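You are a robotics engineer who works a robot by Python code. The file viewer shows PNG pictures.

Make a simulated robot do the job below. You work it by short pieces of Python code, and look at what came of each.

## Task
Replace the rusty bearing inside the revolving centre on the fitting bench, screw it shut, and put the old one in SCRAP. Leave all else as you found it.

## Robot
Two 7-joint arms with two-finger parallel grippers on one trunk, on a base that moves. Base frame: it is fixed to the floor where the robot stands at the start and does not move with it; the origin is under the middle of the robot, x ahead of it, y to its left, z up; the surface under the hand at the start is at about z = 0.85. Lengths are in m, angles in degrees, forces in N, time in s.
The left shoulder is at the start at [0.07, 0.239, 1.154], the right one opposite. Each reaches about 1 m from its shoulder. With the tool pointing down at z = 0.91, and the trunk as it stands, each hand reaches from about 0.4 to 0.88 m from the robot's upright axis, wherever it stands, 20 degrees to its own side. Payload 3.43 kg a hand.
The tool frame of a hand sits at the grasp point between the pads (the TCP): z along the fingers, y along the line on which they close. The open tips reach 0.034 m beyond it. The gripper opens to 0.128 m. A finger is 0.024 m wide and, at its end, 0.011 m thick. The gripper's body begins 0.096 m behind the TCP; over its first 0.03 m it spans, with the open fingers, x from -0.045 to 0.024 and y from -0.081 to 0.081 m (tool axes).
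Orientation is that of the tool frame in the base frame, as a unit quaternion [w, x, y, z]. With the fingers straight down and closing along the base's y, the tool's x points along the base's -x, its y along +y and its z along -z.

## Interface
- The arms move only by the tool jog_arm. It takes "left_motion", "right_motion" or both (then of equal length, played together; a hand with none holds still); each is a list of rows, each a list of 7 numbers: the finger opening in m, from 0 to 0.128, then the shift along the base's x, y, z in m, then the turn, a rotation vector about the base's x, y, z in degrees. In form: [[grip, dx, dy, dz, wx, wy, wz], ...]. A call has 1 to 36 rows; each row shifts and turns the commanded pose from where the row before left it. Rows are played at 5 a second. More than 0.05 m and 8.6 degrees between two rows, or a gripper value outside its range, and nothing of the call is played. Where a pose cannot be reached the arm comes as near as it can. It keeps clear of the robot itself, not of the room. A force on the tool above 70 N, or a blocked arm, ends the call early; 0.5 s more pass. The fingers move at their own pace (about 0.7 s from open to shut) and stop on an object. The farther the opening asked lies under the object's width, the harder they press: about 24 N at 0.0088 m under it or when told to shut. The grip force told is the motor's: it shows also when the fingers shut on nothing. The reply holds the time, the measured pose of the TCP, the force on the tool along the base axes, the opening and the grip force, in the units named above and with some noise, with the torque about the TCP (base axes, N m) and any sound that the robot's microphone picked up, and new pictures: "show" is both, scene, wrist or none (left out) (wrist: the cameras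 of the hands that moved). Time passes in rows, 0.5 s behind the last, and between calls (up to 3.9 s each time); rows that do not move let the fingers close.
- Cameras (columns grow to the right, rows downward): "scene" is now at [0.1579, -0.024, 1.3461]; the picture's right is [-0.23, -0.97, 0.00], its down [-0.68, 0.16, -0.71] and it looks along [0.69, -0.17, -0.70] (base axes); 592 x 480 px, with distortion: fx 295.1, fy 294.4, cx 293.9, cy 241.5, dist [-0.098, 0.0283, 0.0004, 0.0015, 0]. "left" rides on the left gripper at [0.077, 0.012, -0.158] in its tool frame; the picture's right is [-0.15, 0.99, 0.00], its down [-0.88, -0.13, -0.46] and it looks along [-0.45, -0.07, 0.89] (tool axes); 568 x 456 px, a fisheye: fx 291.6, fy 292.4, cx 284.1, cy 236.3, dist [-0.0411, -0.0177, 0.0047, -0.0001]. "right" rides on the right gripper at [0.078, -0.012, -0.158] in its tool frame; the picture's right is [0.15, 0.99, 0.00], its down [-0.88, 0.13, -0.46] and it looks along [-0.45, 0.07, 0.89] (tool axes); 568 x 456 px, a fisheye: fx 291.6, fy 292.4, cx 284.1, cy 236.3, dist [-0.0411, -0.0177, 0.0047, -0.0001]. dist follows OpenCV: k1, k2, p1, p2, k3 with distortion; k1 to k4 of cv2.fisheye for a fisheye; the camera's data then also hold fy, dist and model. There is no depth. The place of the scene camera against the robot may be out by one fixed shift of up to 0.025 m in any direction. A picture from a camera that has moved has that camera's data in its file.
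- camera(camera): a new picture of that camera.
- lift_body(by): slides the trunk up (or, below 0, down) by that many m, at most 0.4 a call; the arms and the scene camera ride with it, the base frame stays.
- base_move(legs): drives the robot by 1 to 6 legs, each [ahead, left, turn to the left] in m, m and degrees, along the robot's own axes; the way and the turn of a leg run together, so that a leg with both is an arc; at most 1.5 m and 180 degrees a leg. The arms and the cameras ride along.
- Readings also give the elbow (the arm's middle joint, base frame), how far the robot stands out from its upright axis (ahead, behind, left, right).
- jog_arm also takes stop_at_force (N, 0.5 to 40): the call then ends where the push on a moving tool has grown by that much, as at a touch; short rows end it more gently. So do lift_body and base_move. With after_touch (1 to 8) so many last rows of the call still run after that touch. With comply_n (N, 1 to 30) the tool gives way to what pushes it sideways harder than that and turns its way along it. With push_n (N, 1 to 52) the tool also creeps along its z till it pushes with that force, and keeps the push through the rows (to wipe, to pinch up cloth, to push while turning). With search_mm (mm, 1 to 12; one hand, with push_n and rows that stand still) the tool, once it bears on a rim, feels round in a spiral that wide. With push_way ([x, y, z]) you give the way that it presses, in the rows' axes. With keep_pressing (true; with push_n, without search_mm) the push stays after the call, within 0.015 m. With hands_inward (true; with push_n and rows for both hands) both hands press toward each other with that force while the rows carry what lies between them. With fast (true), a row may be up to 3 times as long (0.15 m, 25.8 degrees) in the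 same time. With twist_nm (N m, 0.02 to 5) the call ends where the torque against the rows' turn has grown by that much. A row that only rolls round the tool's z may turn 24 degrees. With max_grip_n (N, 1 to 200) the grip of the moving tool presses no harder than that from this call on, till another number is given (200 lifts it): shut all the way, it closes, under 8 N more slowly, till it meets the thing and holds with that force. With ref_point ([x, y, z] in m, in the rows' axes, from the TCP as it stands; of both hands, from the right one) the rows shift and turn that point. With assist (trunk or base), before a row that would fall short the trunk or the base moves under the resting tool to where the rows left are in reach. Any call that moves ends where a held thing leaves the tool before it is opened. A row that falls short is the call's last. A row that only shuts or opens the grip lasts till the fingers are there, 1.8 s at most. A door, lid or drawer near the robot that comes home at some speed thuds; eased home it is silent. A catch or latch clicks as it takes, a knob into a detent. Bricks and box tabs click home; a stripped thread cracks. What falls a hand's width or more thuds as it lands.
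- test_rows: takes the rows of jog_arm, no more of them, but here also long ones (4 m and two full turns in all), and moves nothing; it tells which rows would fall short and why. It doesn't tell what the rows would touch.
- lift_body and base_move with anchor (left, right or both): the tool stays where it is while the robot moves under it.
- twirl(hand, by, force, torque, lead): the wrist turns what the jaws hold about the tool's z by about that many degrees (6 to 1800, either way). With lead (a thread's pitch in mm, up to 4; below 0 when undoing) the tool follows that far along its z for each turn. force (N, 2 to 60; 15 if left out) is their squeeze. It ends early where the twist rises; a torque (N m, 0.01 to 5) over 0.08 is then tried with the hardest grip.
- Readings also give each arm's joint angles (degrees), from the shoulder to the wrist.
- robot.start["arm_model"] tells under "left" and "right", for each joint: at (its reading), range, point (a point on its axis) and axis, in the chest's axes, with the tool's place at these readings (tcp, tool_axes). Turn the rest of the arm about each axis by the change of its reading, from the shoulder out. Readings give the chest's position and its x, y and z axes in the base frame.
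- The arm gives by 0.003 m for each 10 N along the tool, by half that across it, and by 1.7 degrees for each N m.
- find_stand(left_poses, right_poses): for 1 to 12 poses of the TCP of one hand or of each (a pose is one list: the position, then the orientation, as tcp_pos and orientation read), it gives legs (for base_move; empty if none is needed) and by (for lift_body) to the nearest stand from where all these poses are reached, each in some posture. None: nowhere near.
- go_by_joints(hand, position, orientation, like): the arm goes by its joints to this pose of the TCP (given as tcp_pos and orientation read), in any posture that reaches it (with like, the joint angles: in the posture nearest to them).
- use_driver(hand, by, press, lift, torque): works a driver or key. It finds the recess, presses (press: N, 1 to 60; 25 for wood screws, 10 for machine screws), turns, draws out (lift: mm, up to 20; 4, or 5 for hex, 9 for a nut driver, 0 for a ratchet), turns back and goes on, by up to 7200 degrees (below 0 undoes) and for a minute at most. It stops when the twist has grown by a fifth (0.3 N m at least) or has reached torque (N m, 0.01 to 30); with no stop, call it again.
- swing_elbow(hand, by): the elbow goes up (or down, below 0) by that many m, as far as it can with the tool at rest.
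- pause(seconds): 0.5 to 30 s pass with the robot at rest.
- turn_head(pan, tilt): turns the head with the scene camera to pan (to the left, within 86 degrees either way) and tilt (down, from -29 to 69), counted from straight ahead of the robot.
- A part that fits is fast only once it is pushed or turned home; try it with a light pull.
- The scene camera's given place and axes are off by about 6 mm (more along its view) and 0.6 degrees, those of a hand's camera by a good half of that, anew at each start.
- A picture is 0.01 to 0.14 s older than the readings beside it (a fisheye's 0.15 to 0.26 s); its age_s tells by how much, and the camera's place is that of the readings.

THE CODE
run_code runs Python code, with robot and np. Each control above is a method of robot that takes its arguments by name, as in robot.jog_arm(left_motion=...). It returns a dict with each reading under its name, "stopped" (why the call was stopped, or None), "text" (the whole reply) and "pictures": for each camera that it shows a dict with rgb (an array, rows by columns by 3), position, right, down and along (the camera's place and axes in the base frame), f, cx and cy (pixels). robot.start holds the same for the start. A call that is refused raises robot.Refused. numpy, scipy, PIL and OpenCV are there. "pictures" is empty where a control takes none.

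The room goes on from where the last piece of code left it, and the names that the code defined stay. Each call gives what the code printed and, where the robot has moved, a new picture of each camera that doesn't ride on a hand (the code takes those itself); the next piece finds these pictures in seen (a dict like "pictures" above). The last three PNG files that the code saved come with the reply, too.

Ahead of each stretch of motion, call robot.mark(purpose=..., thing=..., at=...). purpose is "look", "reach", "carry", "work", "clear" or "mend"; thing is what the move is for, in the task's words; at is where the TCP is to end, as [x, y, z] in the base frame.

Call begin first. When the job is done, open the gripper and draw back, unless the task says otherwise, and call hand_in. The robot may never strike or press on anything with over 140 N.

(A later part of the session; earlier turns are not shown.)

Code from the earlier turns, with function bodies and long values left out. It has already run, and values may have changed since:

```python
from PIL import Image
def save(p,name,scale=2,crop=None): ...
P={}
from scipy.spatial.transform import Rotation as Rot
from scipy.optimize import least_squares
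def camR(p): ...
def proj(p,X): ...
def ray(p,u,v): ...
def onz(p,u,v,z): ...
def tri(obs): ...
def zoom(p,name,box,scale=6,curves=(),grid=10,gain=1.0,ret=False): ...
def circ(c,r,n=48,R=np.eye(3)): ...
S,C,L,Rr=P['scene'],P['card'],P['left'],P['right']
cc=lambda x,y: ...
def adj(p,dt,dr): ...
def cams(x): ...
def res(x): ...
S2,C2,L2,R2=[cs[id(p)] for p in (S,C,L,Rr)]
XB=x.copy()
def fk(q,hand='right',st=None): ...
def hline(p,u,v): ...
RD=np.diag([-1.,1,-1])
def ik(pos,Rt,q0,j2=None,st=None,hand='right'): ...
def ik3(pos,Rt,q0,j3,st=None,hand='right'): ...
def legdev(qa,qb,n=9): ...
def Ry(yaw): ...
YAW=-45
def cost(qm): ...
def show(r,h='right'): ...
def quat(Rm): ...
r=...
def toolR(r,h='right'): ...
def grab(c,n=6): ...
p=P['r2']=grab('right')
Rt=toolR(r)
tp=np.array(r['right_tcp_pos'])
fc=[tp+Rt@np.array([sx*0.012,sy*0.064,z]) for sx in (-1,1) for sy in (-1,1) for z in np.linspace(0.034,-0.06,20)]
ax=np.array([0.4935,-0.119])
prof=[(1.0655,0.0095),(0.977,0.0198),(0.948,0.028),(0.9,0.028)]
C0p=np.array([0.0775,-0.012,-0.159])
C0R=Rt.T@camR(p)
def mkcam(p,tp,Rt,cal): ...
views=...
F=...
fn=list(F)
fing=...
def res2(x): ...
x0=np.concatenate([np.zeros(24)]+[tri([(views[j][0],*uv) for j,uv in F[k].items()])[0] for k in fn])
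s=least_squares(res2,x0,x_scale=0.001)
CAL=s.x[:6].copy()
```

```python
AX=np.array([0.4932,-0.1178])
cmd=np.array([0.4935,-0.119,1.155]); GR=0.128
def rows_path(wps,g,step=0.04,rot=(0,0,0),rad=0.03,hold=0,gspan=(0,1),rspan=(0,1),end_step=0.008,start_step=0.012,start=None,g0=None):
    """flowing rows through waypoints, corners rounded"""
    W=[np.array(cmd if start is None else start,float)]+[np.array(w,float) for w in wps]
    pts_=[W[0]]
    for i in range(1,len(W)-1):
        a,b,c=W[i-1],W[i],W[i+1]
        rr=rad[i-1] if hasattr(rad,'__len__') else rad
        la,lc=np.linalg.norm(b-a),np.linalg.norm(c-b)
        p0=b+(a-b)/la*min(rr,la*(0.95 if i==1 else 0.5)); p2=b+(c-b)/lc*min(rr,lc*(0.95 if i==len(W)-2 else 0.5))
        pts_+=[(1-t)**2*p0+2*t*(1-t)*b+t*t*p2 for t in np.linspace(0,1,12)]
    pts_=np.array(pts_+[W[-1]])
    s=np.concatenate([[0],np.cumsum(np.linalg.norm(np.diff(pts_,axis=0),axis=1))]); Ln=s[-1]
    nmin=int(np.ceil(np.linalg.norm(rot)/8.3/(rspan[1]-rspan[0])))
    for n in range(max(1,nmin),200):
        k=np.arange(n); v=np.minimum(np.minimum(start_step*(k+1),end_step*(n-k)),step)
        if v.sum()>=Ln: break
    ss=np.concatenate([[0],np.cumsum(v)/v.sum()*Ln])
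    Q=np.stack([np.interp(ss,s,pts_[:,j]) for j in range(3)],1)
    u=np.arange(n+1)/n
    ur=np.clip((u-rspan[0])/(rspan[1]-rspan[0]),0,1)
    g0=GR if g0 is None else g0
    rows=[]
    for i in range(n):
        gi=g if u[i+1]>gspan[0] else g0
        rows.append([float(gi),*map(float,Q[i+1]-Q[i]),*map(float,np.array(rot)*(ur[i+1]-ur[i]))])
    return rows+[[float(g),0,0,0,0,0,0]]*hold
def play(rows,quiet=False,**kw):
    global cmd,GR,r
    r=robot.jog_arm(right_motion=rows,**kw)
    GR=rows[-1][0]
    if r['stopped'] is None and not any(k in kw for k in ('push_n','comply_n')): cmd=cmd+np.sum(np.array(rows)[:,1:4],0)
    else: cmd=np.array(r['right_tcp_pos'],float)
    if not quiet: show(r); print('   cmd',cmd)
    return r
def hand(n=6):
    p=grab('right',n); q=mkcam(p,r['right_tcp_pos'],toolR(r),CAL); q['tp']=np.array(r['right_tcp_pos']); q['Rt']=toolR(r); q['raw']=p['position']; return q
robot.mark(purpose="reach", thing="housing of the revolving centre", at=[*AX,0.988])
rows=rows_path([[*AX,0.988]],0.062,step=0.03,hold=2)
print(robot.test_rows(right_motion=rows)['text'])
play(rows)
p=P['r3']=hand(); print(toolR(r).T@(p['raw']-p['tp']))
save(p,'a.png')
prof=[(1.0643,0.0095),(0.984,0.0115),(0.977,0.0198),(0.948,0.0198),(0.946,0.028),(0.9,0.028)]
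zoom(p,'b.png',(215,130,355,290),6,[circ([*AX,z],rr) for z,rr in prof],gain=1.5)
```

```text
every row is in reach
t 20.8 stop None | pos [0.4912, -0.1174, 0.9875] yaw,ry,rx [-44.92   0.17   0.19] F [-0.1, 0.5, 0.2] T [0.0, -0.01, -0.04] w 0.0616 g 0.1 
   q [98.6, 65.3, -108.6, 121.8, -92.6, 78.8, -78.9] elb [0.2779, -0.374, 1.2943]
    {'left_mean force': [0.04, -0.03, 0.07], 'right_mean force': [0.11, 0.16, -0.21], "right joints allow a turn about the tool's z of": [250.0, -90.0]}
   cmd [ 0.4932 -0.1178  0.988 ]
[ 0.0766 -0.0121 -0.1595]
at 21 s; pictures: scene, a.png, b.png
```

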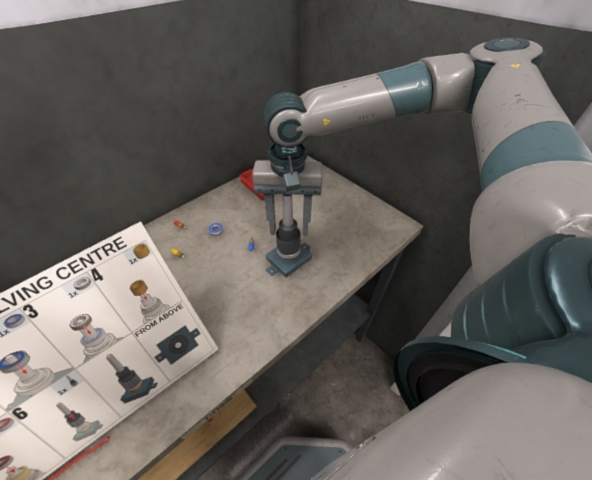

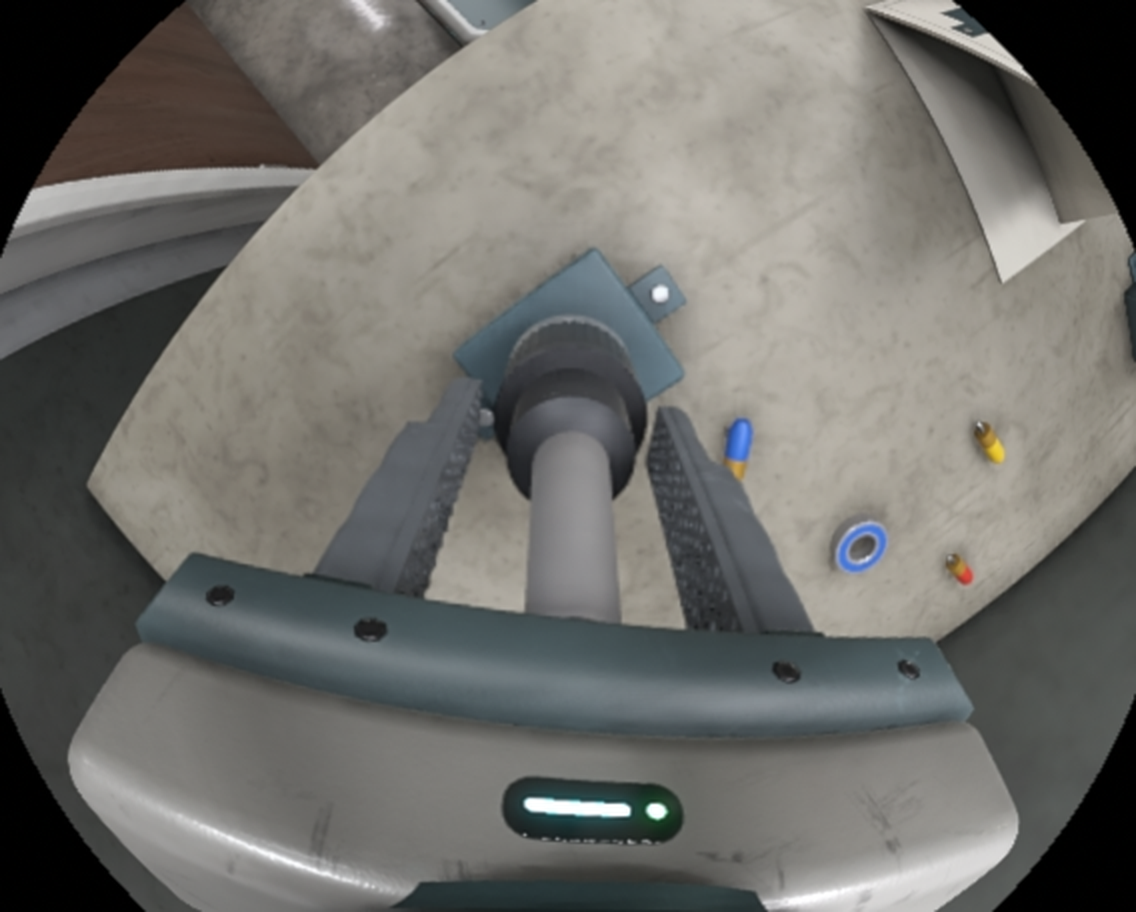

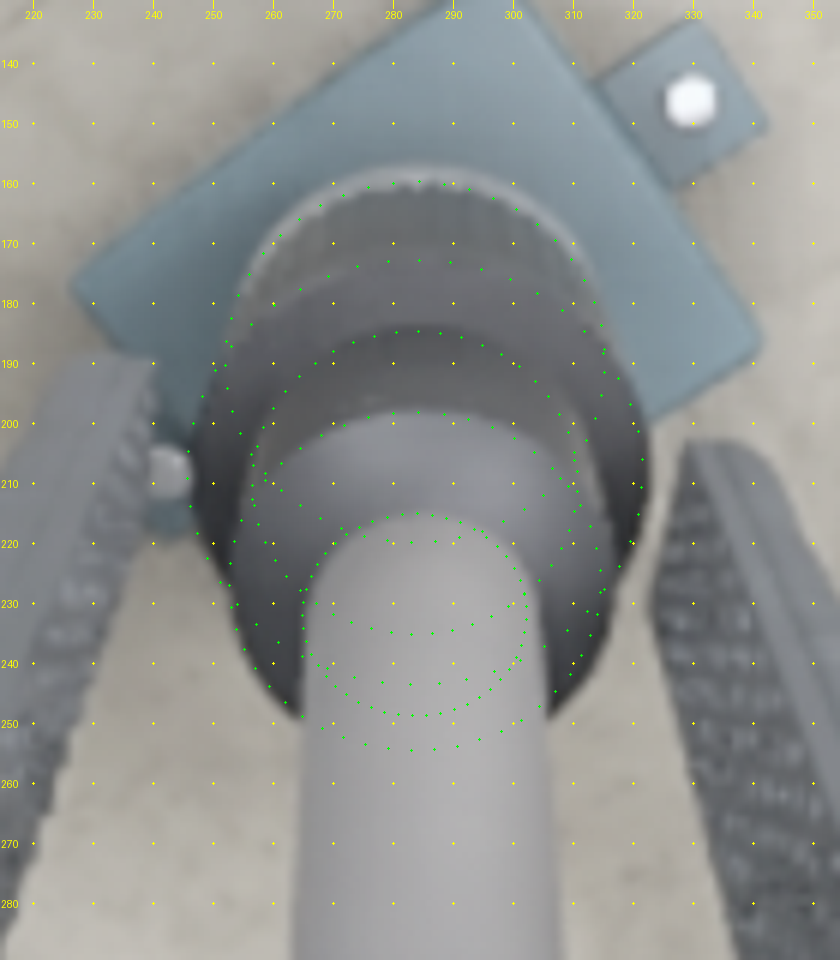

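```python
AX=np.array([0.4935,-0.1175])
play([[0.05,0.0023,-0.0001,0,0,0,0],[0.044,0,0,0,0,0,0],[0.0,0,0,0,0,0,0],[0,0,0,0,0,0,0],[0,0,0,0,0,0,0]])
print(r['text'])
p=P['r4']=hand(); print(toolR(r).T@(p['raw']-p['tp']))
zoom(p,'b.png',(215,130,355,290),6,[circ([*AX,z],rr) for z,rr in prof],gain=1.5)
```

```text
t 22.2 stop None | pos [0.4945, -0.1185, 0.9884] yaw,ry,rx [-45.03  -0.06  -0.15] F [-1.9, 0.4, 1.6] T [-0.19, 0.26, -0.08] w 0.0421 g 24.2 
   q [98.6, 65.0, -108.5, 121.4, -92.8, 78.9, -78.9] elb [0.2787, -0.3697, 1.2935]
    {'left_mean force': [-0.02, -0.13, -0.23], 'right_mean force': [-1.04, 0.46, 0.21], "right joints allow a turn about the tool's z of": [250.0, -90.0]}
   cmd [ 0.4955 -0.1179  0.988 ]
t: 22.2
left_tcp_pos: [0.7181, 0.4105, 1.2486]
left_orientation: [-0.001, 0.001, 1.0, 0.0]
left_contact_force: [-0.7, 0.6, -0.6]
left_mean force: [-0.02, -0.13, -0.23]
left_torque: [0.01, -0.02, 0.03]
left_width: 0.1278
left_grip_force: 0.1
left_joint angles: [107.1, 22.6, -87.2, 65.2, -79.3, 104.8, -135.5]
left_elbow: [0.4575, 0.6169, 1.3975]
right_tcp_pos: [0.4945, -0.1185, 0.9884]
right_orientation: [0.001, 0.383, 0.924, -0.001]
right_contact_force: [-1.9, 0.4, 1.6]
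right_mean force: [-1.04, 0.46, 0.21]
right_torque: [-0.19, 0.26, -0.08]
right_width: 0.0421
right_grip_force: 24.2
right_joint angles: [98.6, 65.0, -108.5, 121.4, -92.8, 78.9, -78.9]
right_elbow: [0.2787, -0.3697, 1.2935]
right joints allow a turn about the tool's z of: [250.0, -90.0]
trunk travel left (down, up): [-0.755, 0.185]
robot x, y, heading: [0.0015, 0.2401, 0.1]
stands out: [0.774, 0.299, 0.448, 0.694]
chest position: [0.006, 0.2408, 1.2731]
chest axes: [[1.0, -0.0005, -0.004], [0.0005, 1.0, 0.0009], [0.004, -0.0009, 1.0]]
head pan, tilt: [-42.0, 48.1]
[ 0.0776 -0.0107 -0.1605]
at 22 s; pictures: scene, b.png
```

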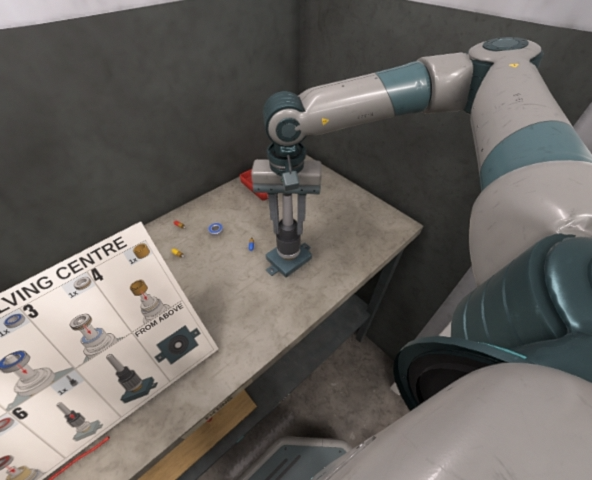

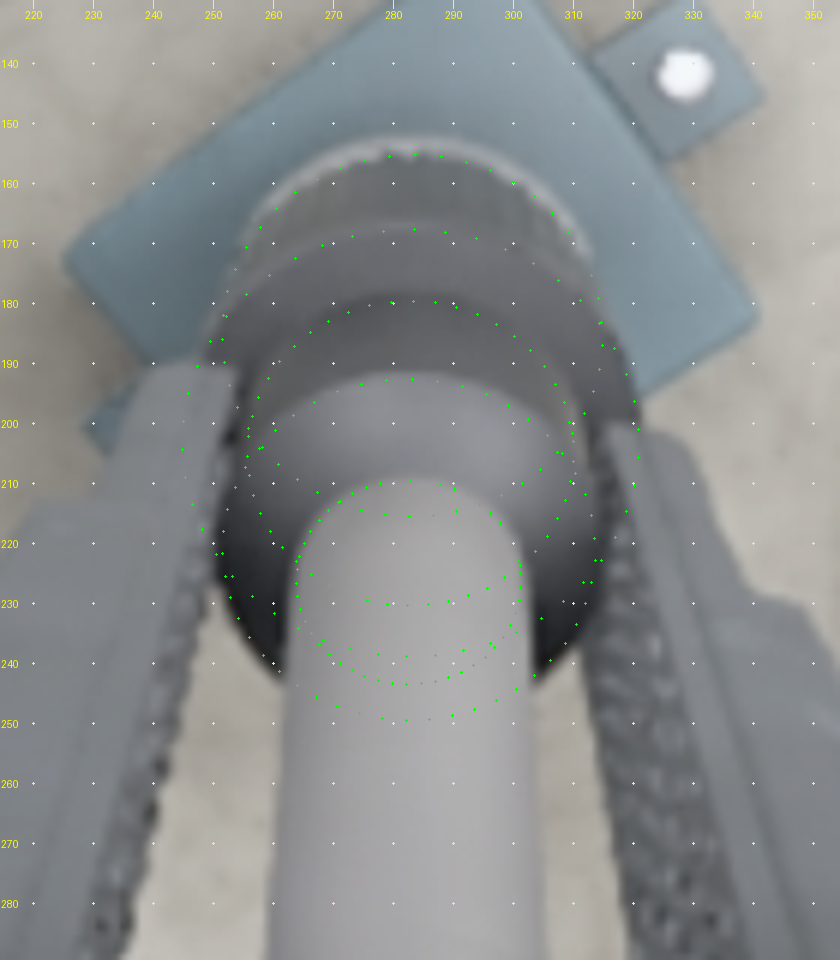

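```python
robot.mark(purpose="work", thing="housing of the revolving centre", at=[*AX,0.994])
play([[0.0,-0.0007,0.0007,0,0,0,0]])
r=robot.twirl(hand='right',by=-1080,force=24,torque=1.5,lead=-2.0); show(r); print(r['text'])
p=P['r5']=hand()
save(p,'a.png')
zoom(p,'b.png',(215,130,355,290),6,[circ([*AX,z],rr) for z,rr in prof],gain=1.5)
```

```text
t 22.8 stop None | pos [0.4945, -0.1184, 0.9884] yaw,ry,rx [-45.03  -0.06  -0.15] F [-2.9, -2.6, 3.0] T [0.26, -0.32, 0.03] w 0.0421 g 24.3 
   q [98.5, 64.9, -108.5, 121.4, -92.8, 78.9, -78.9] elb [0.2782, -0.3699, 1.2951]
    {"right joints allow a turn about the tool's z of": [250.0, -90.0]}
   cmd [ 0.4948 -0.1172  0.988 ]
t 74.0 stop None | pos [0.4946, -0.118, 0.9975] yaw,ry,rx [-45.28   0.42   0.18] F [0.7, -0.4, -0.3] T [-0.02, -0.02, 0.02] w 0.0641 g 0.1 
   q [58.5, 62.4, -55.9, 121.3, -99.0, 101.9, -80.9] elb [0.268, -0.3626, 1.1701]
    {'left_mean force': [-0.21, 0.12, 0.25], 'right_mean force': [-1.01, 1.1, -2.55], 'fingers rolled': -1080.0, 'strokes': 7}
t: 74.0
left_tcp_pos: [0.7182, 0.4103, 1.2487]
left_orientation: [-0.001, 0.001, 1.0, 0.0]
left_contact_force: [-0.3, 0.3, 0.8]
left_mean force: [-0.21, 0.12, 0.25]
left_torque: [0.0, 0.02, 0.01]
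left_width: 0.1278
left_grip_force: 0.0
left_joint angles: [107.1, 22.6, -87.2, 65.3, -79.3, 104.8, -135.4]
left_elbow: [0.4592, 0.6166, 1.3946]
right_tcp_pos: [0.4946, -0.118, 0.9975]
right_orientation: [-0.004, 0.385, 0.923, 0.0]
right_contact_force: [0.7, -0.4, -0.3]
right_mean force: [-1.01, 1.1, -2.55]
right_torque: [-0.02, -0.02, 0.02]
right_width: 0.0641
right_grip_force: 0.1
right_joint angles: [58.5, 62.4, -55.9, 121.3, -99.0, 101.9, -80.9]
right_elbow: [0.268, -0.3626, 1.1701]
trunk travel left (down, up): [-0.753, 0.187]
robot x, y, heading: [0.0015, 0.2401, 0.1]
stands out: [0.774, 0.299, 0.448, 0.691]
chest position: [0.0063, 0.2406, 1.2732]
chest axes: [[1.0, -0.0006, -0.0042], [0.0006, 1.0, 0.001], [0.0042, -0.001, 1.0]]
head pan, tilt: [-42.0, 48.1]
fingers rolled: -1080.0
strokes: 7
at 74 s; pictures: scene, a.png, b.png
```

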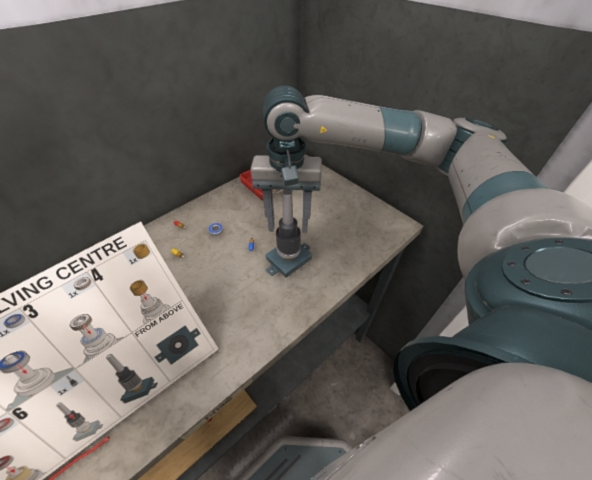

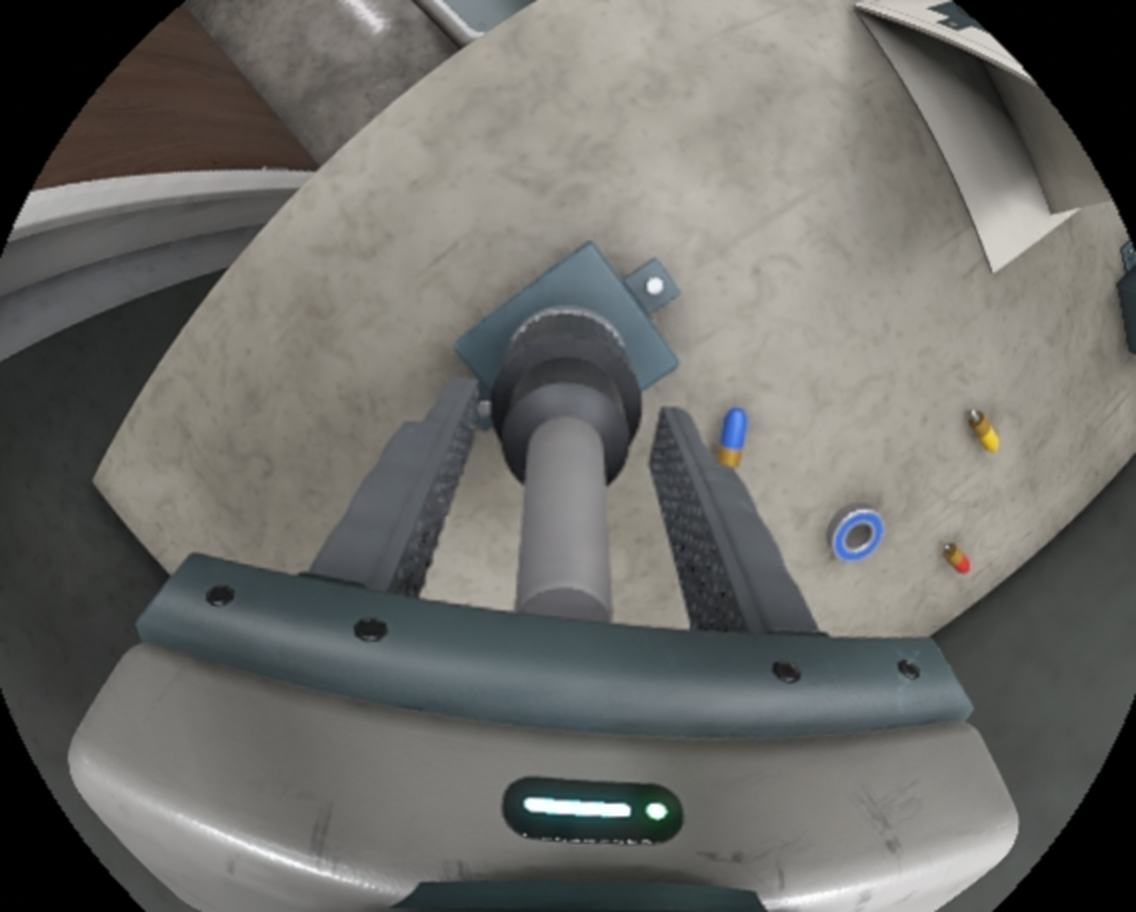

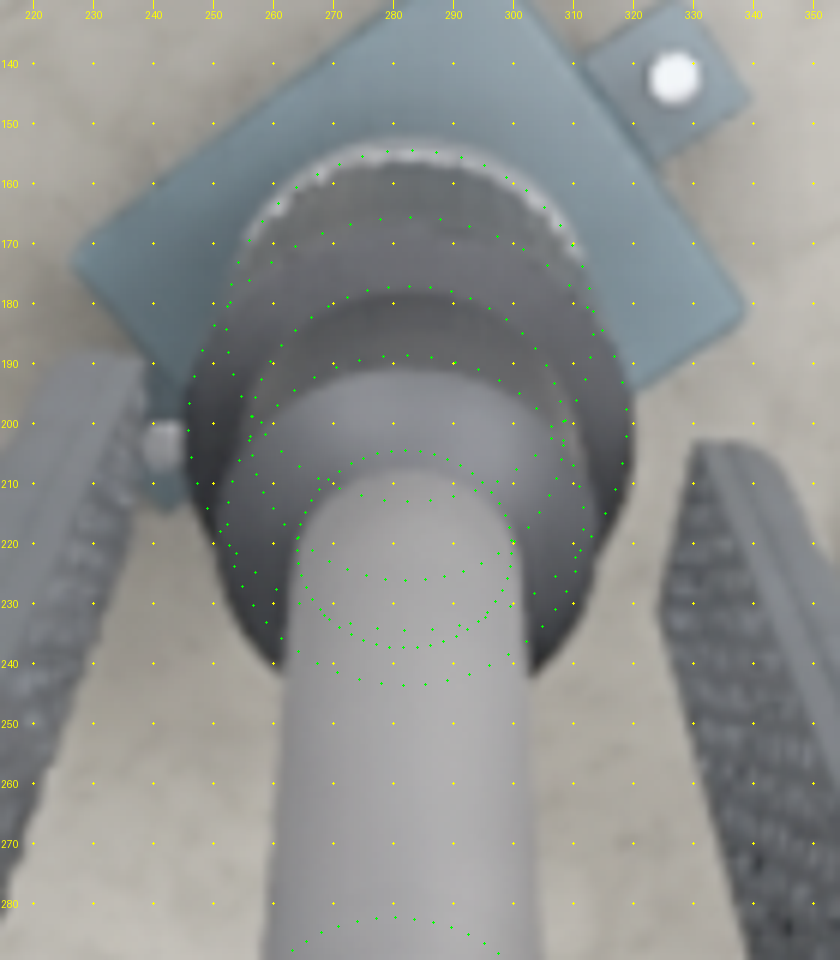

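```python
ims=[]
for dz in (0.004,0.006,0.008):
    ims.append(zoom(p,'',(240,140,325,320),5,[circ([*AX,z+dz],rr) for z,rr in prof],gain=1.5,ret=True))
W=Image.new('RGB',(sum(i.width for i in ims),ims[0].height)); 
for k,i in enumerate(ims): W.paste(i,(k*i.width,0))
W.save('a.png')
def scene(n=8):
    q=grab('scene',n); return adj(q,XB[0:3],camR(q)@XB[3:6])
sc=scene(); zoom(sc,'b.png',(258,185,320,280),10,gain=1.5)
lf=grab('left',10); 
a=zoom(lf,'',(0,85,75,135),12,gain=1.5,ret=True); b=zoom(P['l1'],'',(0,85,75,135),12,gain=1.5,ret=True)
W=Image.new('RGB',(a.width,2*a.height)); W.paste(b,(0,0)); W.paste(a,(0,a.height)); W.save('c.png')
```

```text
at 74 s; pictures: a.png, b.png, c.png
```

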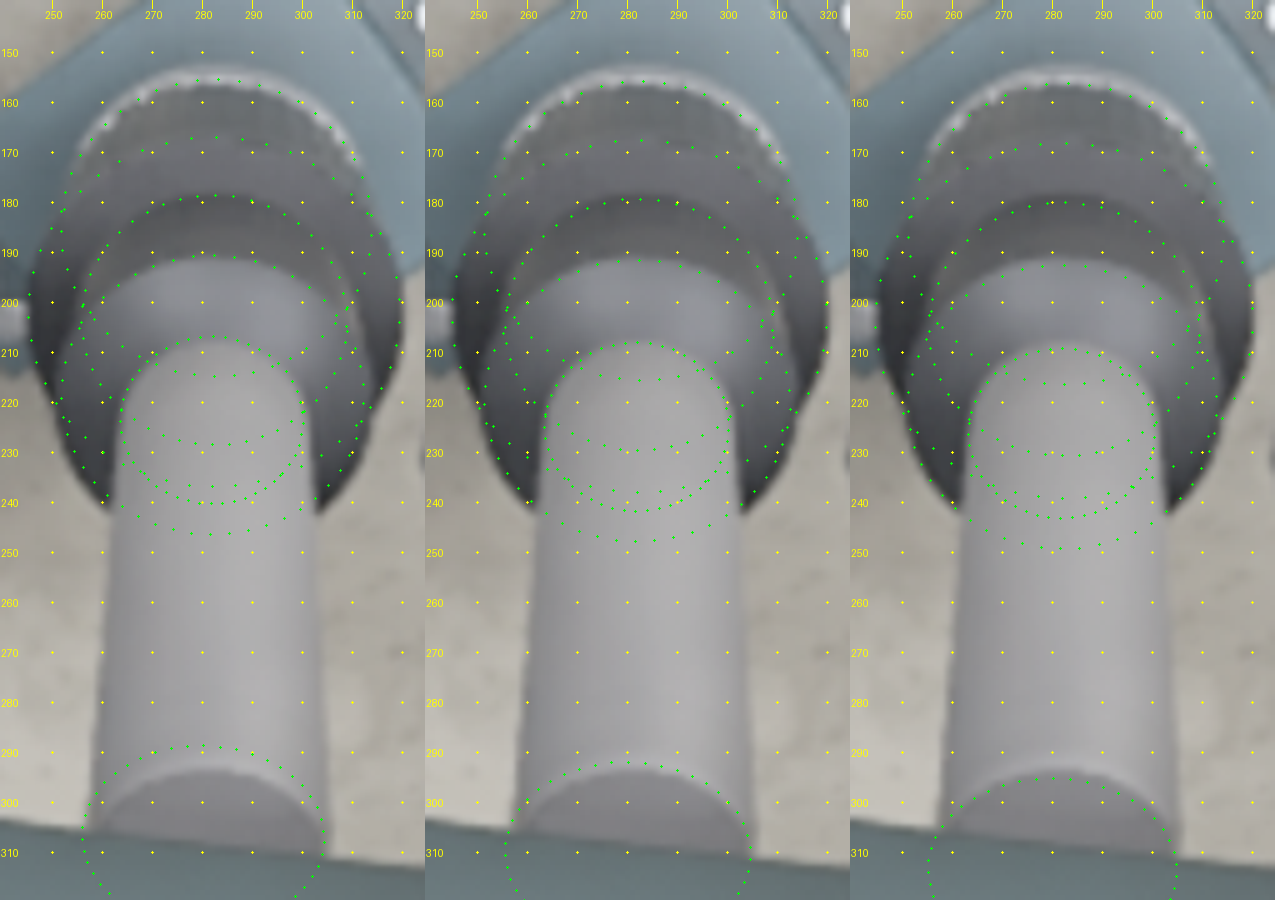

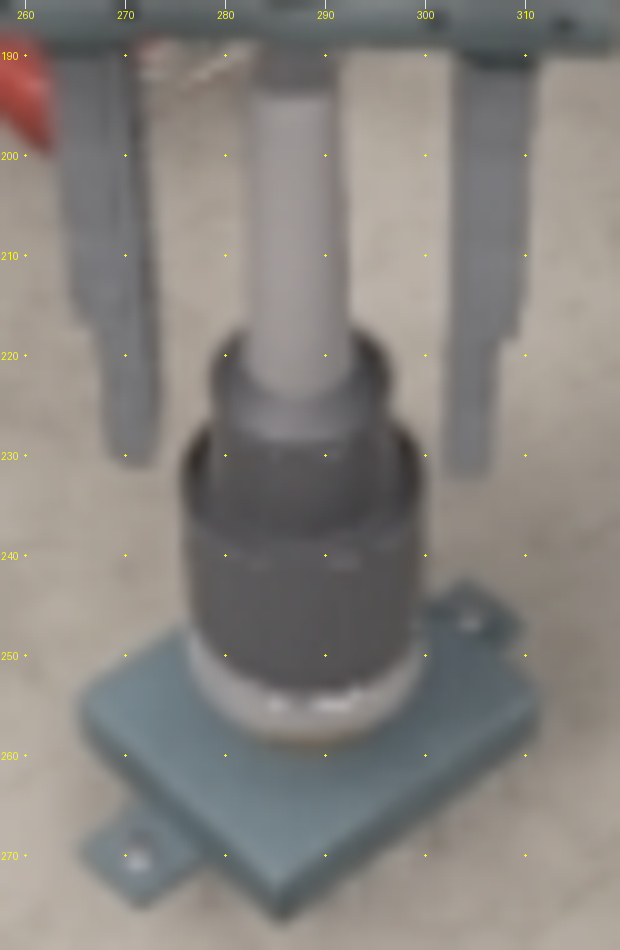

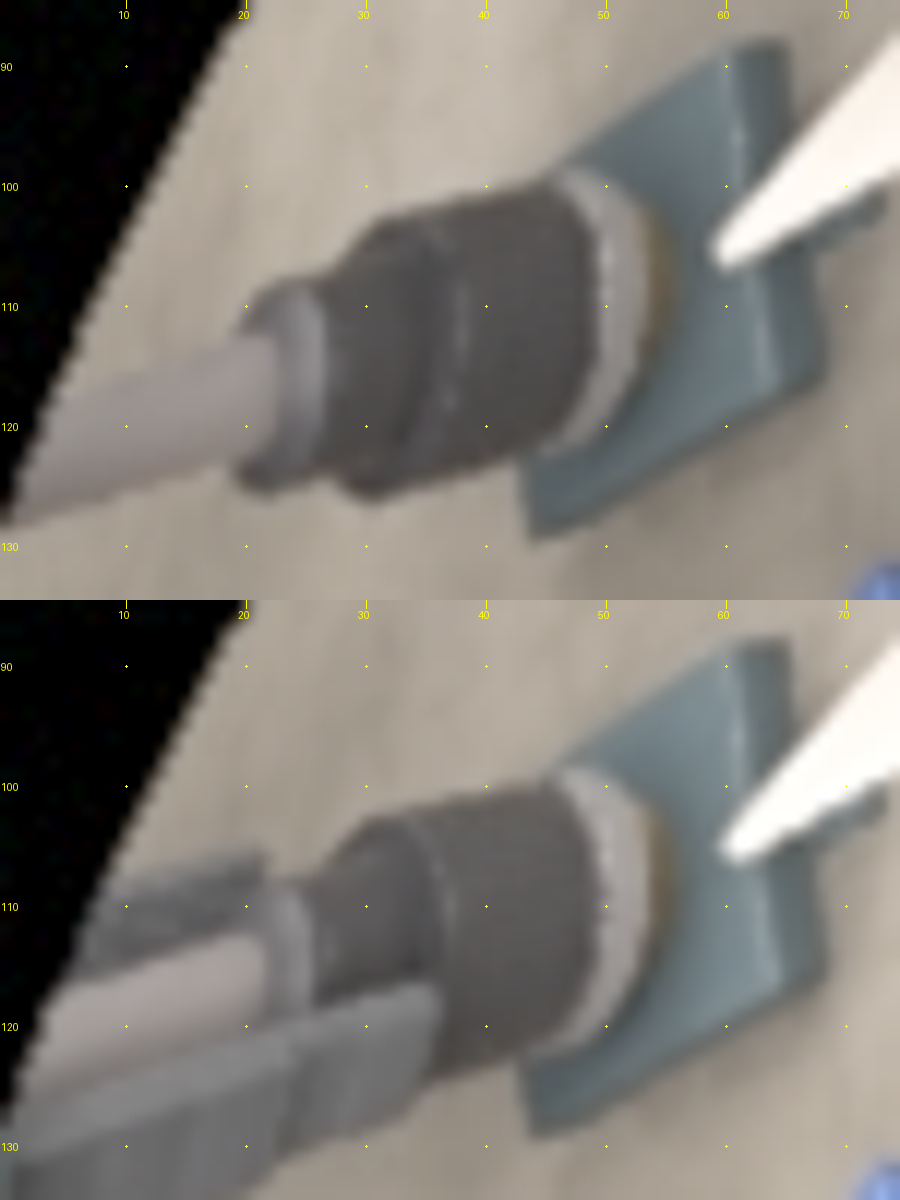

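```python
from scipy.ndimage import map_coordinates, gaussian_filter
def gray(p): return p['rgb'].astype(float).mean(2)
def samp(p,X,ch=None):
    uv=proj(p,X); g=gray(p) if ch is None else ch
    return map_coordinates(g,[uv[:,1],uv[:,0]],order=3)
def zprofile(p,rad,zs,spread=25):
    d=p['position'][:2]-AX; a0=np.arctan2(d[1],d[0]); aa=a0+np.radians(np.linspace(-spread,spread,15))
    X=np.array([[AX[0]+rad*np.cos(a),AX[1]+rad*np.sin(a),z] for z in zs for a in aa])
    return samp(p,X).reshape(len(zs),-1).mean(1)
def zedge(p,rad,z0,z1,sign):
    zs=np.arange(z0,z1,0.0001); g=np.gradient(gaussian_filter(zprofile(p,rad,zs),3))*sign
    return round(zs[np.argmax(g)],4)
for nm,q in [('l1',P['l1']),('lf',lf),('r2',mkcam(*views[2],CAL)),('r3',P['r3']),('r4',P['r4']),('r5',P['r5']),('S',S2),('C',C2),('sc',sc)]:
    print(nm,'neck top',zedge(q,0.0205,0.965,0.995,1),'housing bottom',zedge(q,0.028,0.885,0.92,-1),'flange bottom',zedge(q,0.028,0.87,0.90,1))
```

```text
l1 neck top 0.9782 housing bottom 0.9017 flange bottom 0.8867
lf neck top 0.9843 housing bottom 0.9044 flange bottom 0.889
r2 neck top 0.9755 housing bottom 0.9097 flange bottom 0.8817
r3 neck top 0.9784 housing bottom 0.9019 flange bottom 0.8867
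r4 neck top 0.9768 housing bottom 0.8994 flange bottom 0.8845
r5 neck top 0.9842 housing bottom 0.9082 flange bottom 0.8883
S neck top 0.9782 housing bottom 0.9008 flange bottom 0.8861
C neck top 0.9788 housing bottom 0.9015 flange bottom 0.8869
sc neck top 0.9819 housing bottom 0.8998 flange bottom 0.8853
at 74 s; pictures: none, as the robot has not moved
```

```python
GR=0.064; cmd=np.array(r['right_tcp_pos'])
robot.mark(purpose="work", thing="housing of the revolving centre", at=[*AX,1.002])
play([[0.052,-0.0005,0.0003,-0.003,0,-0.15,0],[0.046,-0.0004,0.0002,-0.0025,0,-0.15,0],[0.0,0,0,0,0,0,0],[0,0,0,0,0,0,0]])
play([[0,0,0,0.002,0,0,0]]*5+[[0,0,0,0,0,0,0]]*2,stop_at_force=16)
p=P['r6']=hand()
print(zedge(p,0.0205,0.965,1.01,1))
zoom(p,'b.png',(215,130,355,290),6,gain=1.5)
```

```text
t 75.5 stop None | pos [0.4923, -0.1153, 0.9904] yaw,ry,rx [-45.43   0.21   0.09] F [-2.4, -0.3, 1.1] T [-0.18, 0.07, -0.04] w 0.0418 g 24.3 
   q [57.8, 62.3, -56.3, 121.6, -100.0, 101.3, -80.6] elb [0.2659, -0.3625, 1.1685]
    {'left_mean force': [-0.08, 0.33, -0.56], 'right_mean force': [-2.05, -0.47, 0.38], "right joints allow a turn about the tool's z of": [250.0, -90.0]}
   cmd [ 0.4937 -0.1175  0.992 ]
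t 77.1 stop stopped in row 6 (right hand): the force on the tool changed by as much as was asked; the commanded pose now lies on the row's line, as far along as the tool got | pos [0.4924, -0.1155, 0.9906] yaw,ry,rx [-45.29   0.55   0.48] F [1.0, -0.3, -0.3] T [-0.13, 0.28, 0.0] w 0.0418 g 24.0 
   q [57.6, 62.5, -56.1, 121.7, -99.7, 101.1, -80.7] elb [0.2692, -0.3659, 1.1685]
    {"right joints allow a turn about the tool's z of": [250.0, -90.0], 'stopped in row 6 (right hand)': "the force on the tool changed by as much as was asked; the commanded pose now lies on the row's line, as far along as the tool got"}
   cmd [ 0.4924 -0.1155  0.9906]
0.9805
at 77 s; pictures: scene, b.png
```

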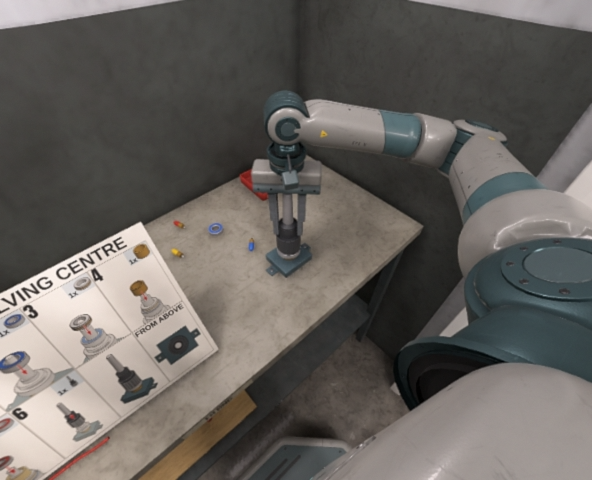

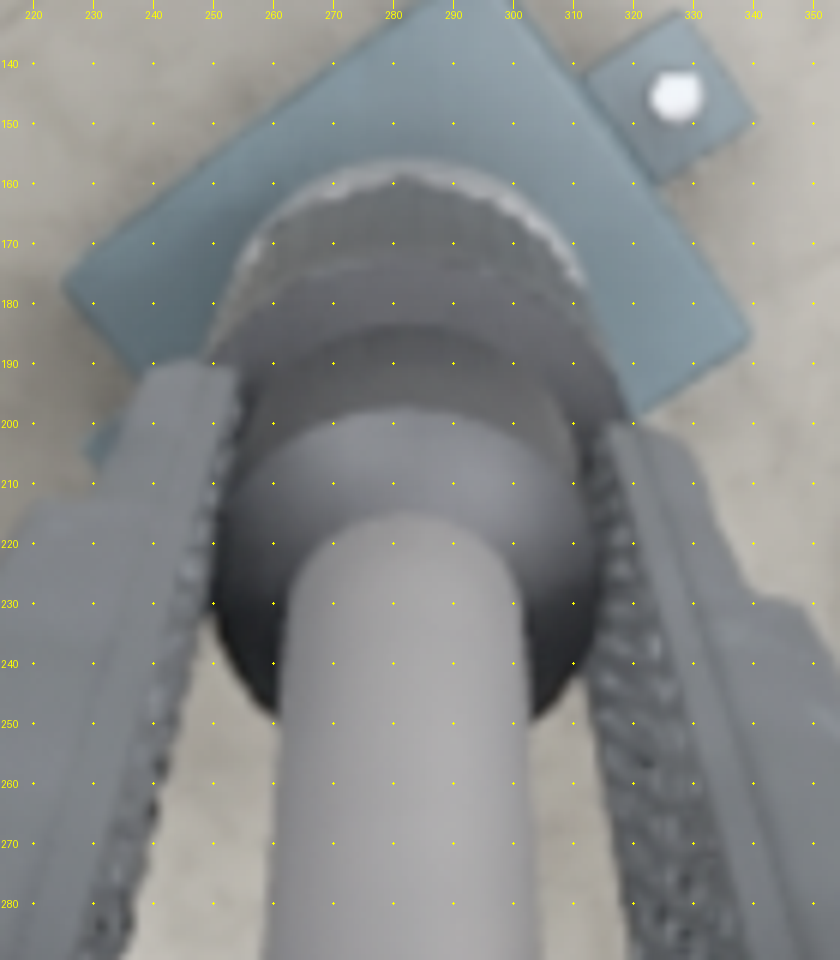

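```python
robot.mark(purpose="work", thing="housing of the revolving centre", at=[*AX,0.996])
play([[0.0,0.0008,-0.0012,0,0,0,0]])
r=robot.twirl(hand='right',by=-1080,force=24,torque=1.5,lead=-1.5); show(r); print(r['text'][-300:])
p=P['r7']=hand()
print('neck top',zedge(p,0.0205,0.965,1.01,1),zedge(p,0.028,0.87,0.90,1))
zoom(p,'b.png',(215,130,355,290),6,gain=1.5)
lf=grab('left',10); print(zedge(lf,0.0205,0.965,1.01,1),zedge(lf,0.028,0.87,0.90,1))
sc=scene(); zoom(sc,'a.png',(258,185,320,280),10,gain=1.5)
```

```text
t 77.5 stop None | pos [0.4924, -0.1155, 0.9906] yaw,ry,rx [-45.29   0.55   0.48] F [1.8, 1.4, -1.0] T [0.33, -0.07, -0.02] w 0.0418 g 23.9 
   q [57.6, 62.5, -56.1, 121.7, -99.6, 101.1, -80.7] elb [0.2692, -0.3659, 1.1685]
    {"right joints allow a turn about the tool's z of": [250.0, -90.0]}
   cmd [ 0.4932 -0.1167  0.9906]
t 126.4 stop None | pos [0.4939, -0.118, 0.9958] yaw,ry,rx [-45.29   0.91   0.5 ] F [0.2, 0.3, 0.2] T [0.01, 0.02, 0.01] w 0.0639 g 0.1 
   q [55.8, 61.6, -52.7, 121.0, -99.5, 103.4, -81.5] elb [0.2679, -0.3622, 1.1628]
    {'left_mean force': [0.0, 0.06, 0.03], 'right_mean force': [-0.24, -0.34, 0.41], 'fingers rolled': -1080.0, 'strokes': 7}
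(down, up): [-0.753, 0.187]
robot x, y, heading: [0.0015, 0.2401, 0.1]
stands out: [0.774, 0.299, 0.448, 0.689]
chest position: [0.0066, 0.2416, 1.2727]
chest axes: [[1.0, -0.0005, -0.0042], [0.0005, 1.0, 0.001], [0.0042, -0.001, 1.0]]
head pan, tilt: [-42.0, 48.1]
fingers rolled: -1080.0
strokes: 7
neck top 0.9862 0.8878
0.9846 0.889
at 126 s; pictures: scene, b.png, a.png
```

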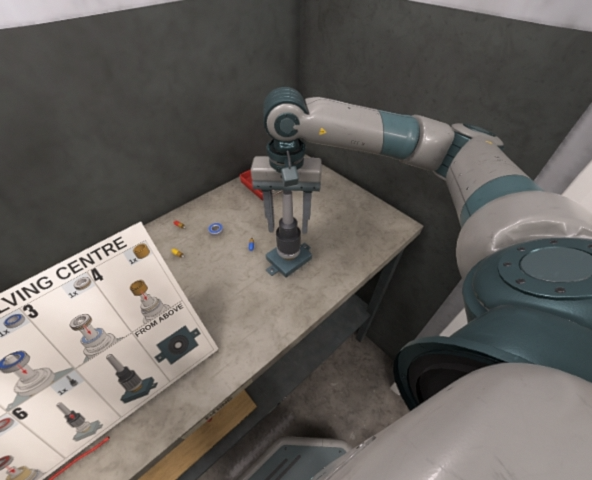

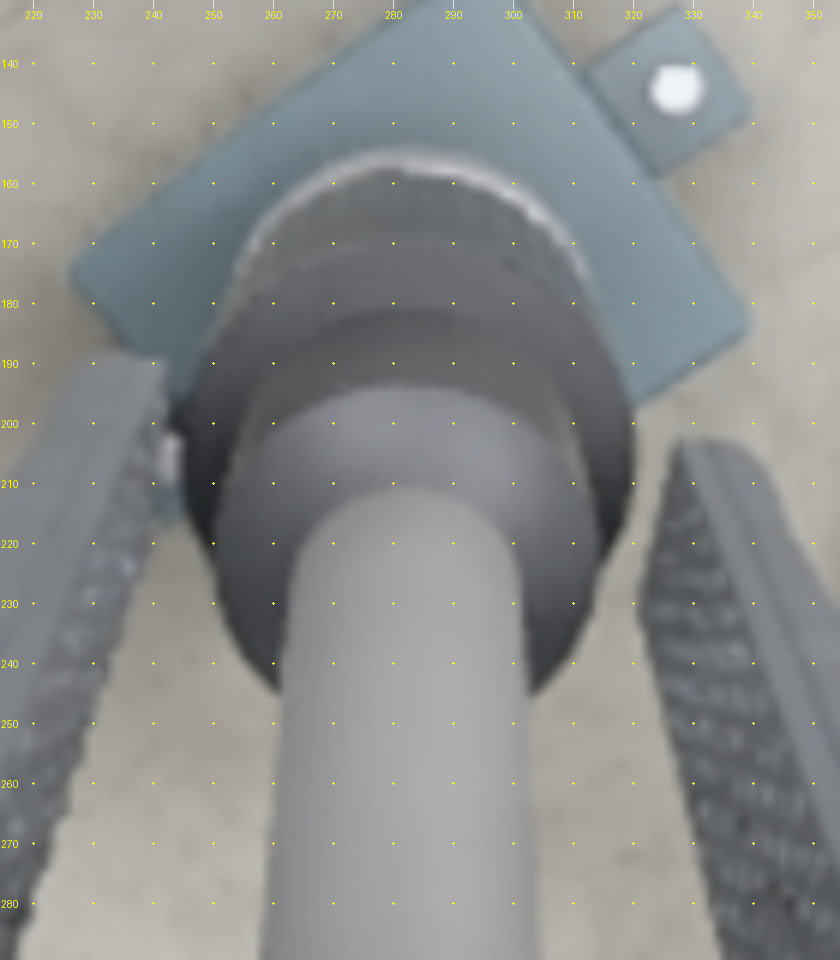

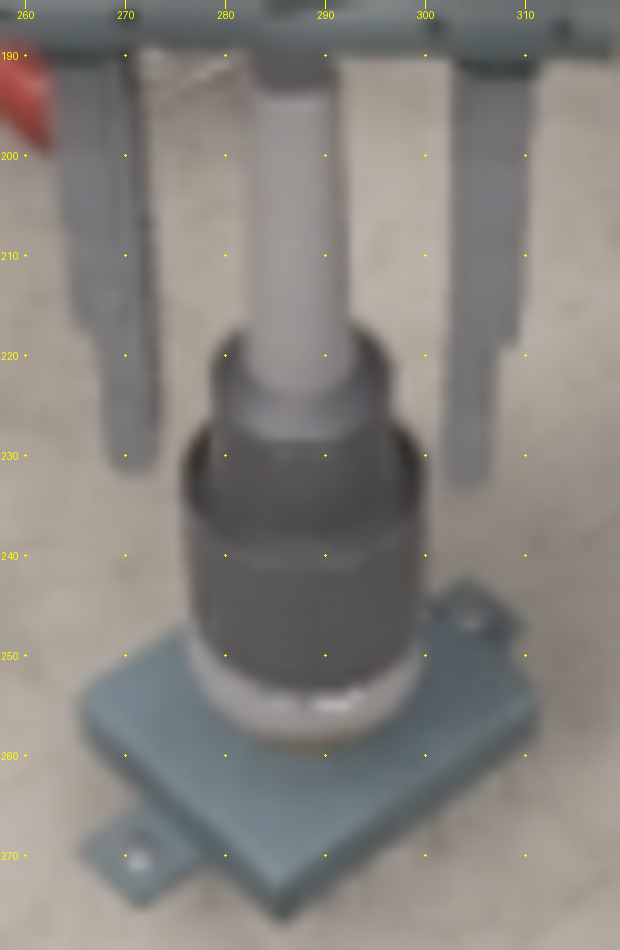

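```python
def rotfix(yaw=YAW): return np.degrees(Rot.from_matrix(Ry(yaw)@toolR(r).T).as_rotvec())
GR=0.064; cmd=np.array(r['right_tcp_pos'])
w=rotfix(); print(w)
robot.mark(purpose="work", thing="housing of the revolving centre", at=[*AX,1.002])
play([[0.052,-0.0002,0.0002,-0.002,*(w/2)],[0.046,0,0,-0.002,*(w/2)],[0.0,0,0,0,0,0,0],[0,0,0,0,0,0,0]])
p=P['r8']=hand()
zoom(p,'a.png',(215,130,355,290),6,gain=1.5)
play([[0,0,0,0.0015,0,0,5]]*4+[[0,0,0,0,0,0,0]]*3)
p=P['r9']=hand()
print('neck top',zedge(p,0.0205,0.965,1.01,1),zedge(p,0.028,0.87,0.90,1))
zoom(p,'b.png',(215,130,355,290),6,gain=1.5)
lf=grab('left',10); print(zedge(lf,0.0205,0.965,1.01,1),zedge(lf,0.028,0.87,0.90,1))
```

```text
[-0.5005 -0.9089  0.2838]
t 127.8 stop None | pos [0.4938, -0.1169, 0.9916] yaw,ry,rx [-44.82   0.26  -0.02] F [0.7, 0.4, 0.0] T [-0.04, -0.12, -0.02] w 0.0419 g 24.5 
   q [55.5, 61.6, -53.0, 121.4, -100.6, 103.0, -81.8] elb [0.2663, -0.362, 1.1606]
    {'left_mean force': [0.13, 0.04, -0.21], 'right_mean force': [-0.6, 0.18, 1.03], "right joints allow a turn about the tool's z of": [250.0, -90.0]}
   cmd [ 0.4937 -0.1178  0.9918]
t 129.3 stop None | pos [0.4935, -0.1175, 0.9986] yaw,ry,rx [-24.82   0.22   0.05] F [-0.7, 0.1, 1.5] T [0.07, 0.03, 0.01] w 0.0419 g 23.1 
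   q [56.8, 61.8, -53.6, 121.4, -99.6, 103.2, -101.6] elb [0.2696, -0.3643, 1.1679]
    {'left_mean force': [-0.44, -0.36, -0.36], 'right_mean force': [-0.76, 0.17, -0.16], "right joints allow a turn about the tool's z of": [270.0, -70.0]}
   cmd [ 0.4937 -0.1178  0.9978]
neck top 0.9813 0.8832
0.9981 0.8889
at 129 s; pictures: scene, a.png, b.png
```

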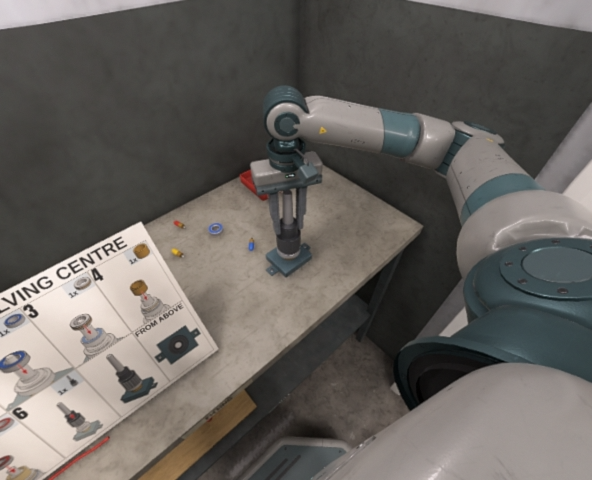

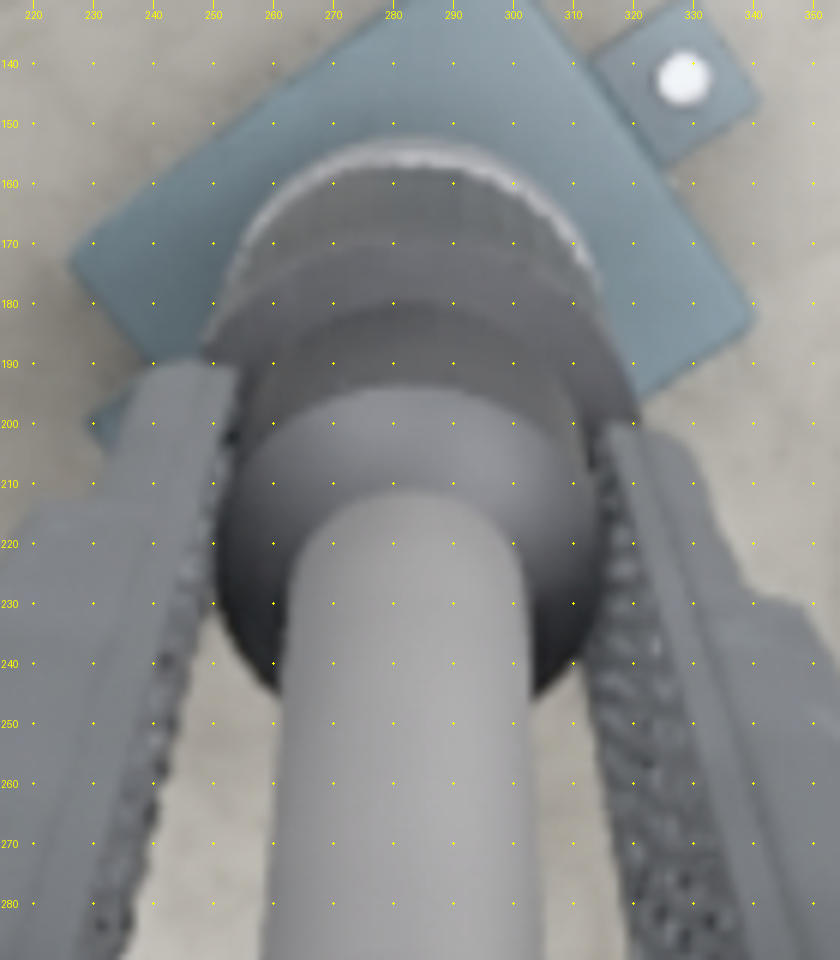

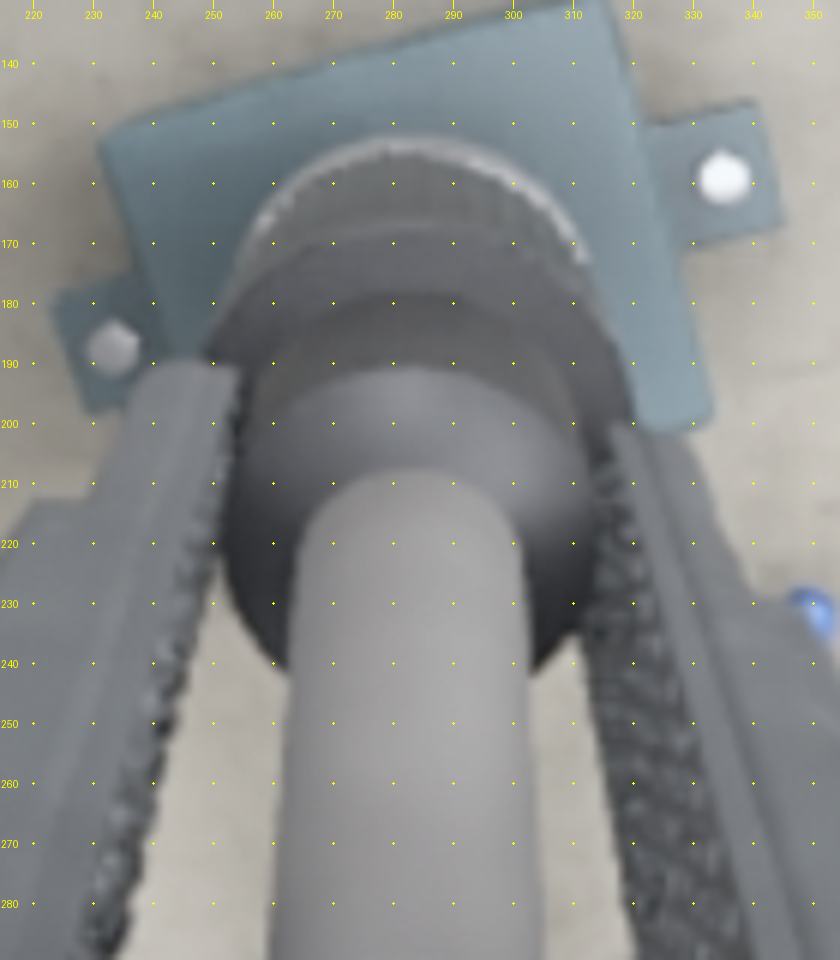

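```python
print(r['text'])
def side(ims,name,vert=False):
    if vert:
        W=Image.new('RGB',(ims[0].width,sum(i.height for i in ims))); y=0
        for i in ims: W.paste(i,(0,y)); y+=i.height
    else:
        W=Image.new('RGB',(sum(i.width for i in ims),max(i.height for i in ims))); x=0
        for i in ims: W.paste(i,(x,0)); x+=i.width
    W.save(name)
sc2=scene(12)
side([zoom(q,'',(258,185,320,280),10,gain=1.5,ret=True) for q in (sc,sc2)],'a.png')
side([zoom(q,'',(0,85,75,135),12,gain=1.5,ret=True) for q in (P['l1'],lf)],'b.png',True)
side([zoom(q,'',(225,140,340,320),5,gain=1.5,ret=True) for q in (P['r8'],P['r9'])],'c.png')
```

```text
t: 129.3
left_tcp_pos: [0.7182, 0.4105, 1.2486]
left_orientation: [-0.001, 0.001, 1.0, 0.0]
left_contact_force: [0.5, 0.0, -0.2]
left_mean force: [-0.44, -0.36, -0.36]
left_torque: [0.0, -0.02, 0.02]
left_width: 0.1278
left_grip_force: 0.0
left_joint angles: [107.1, 22.6, -87.2, 65.3, -79.3, 104.8, -135.5]
left_elbow: [0.4609, 0.6168, 1.3959]
right_tcp_pos: [0.4935, -0.1175, 0.9986]
right_orientation: [-0.002, 0.215, 0.977, 0.0]
right_contact_force: [-0.7, 0.1, 1.5]
right_mean force: [-0.76, 0.17, -0.16]
right_torque: [0.07, 0.03, 0.01]
right_width: 0.0419
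right_grip_force: 23.1
right_joint angles: [56.8, 61.8, -53.6, 121.4, -99.6, 103.2, -101.6]
right_elbow: [0.2696, -0.3643, 1.1679]
right joints allow a turn about the tool's z of: [270.0, -70.0]
trunk travel left (down, up): [-0.753, 0.187]
robot x, y, heading: [0.0015, 0.2401, 0.1]
stands out: [0.774, 0.299, 0.448, 0.689]
chest position: [0.0054, 0.2404, 1.2726]
chest axes: [[1.0, -0.0005, -0.0041], [0.0005, 1.0, 0.0008], [0.0041, -0.0008, 1.0]]
head pan, tilt: [-42.0, 48.1]
at 129 s; pictures: a.png, b.png, c.png
```

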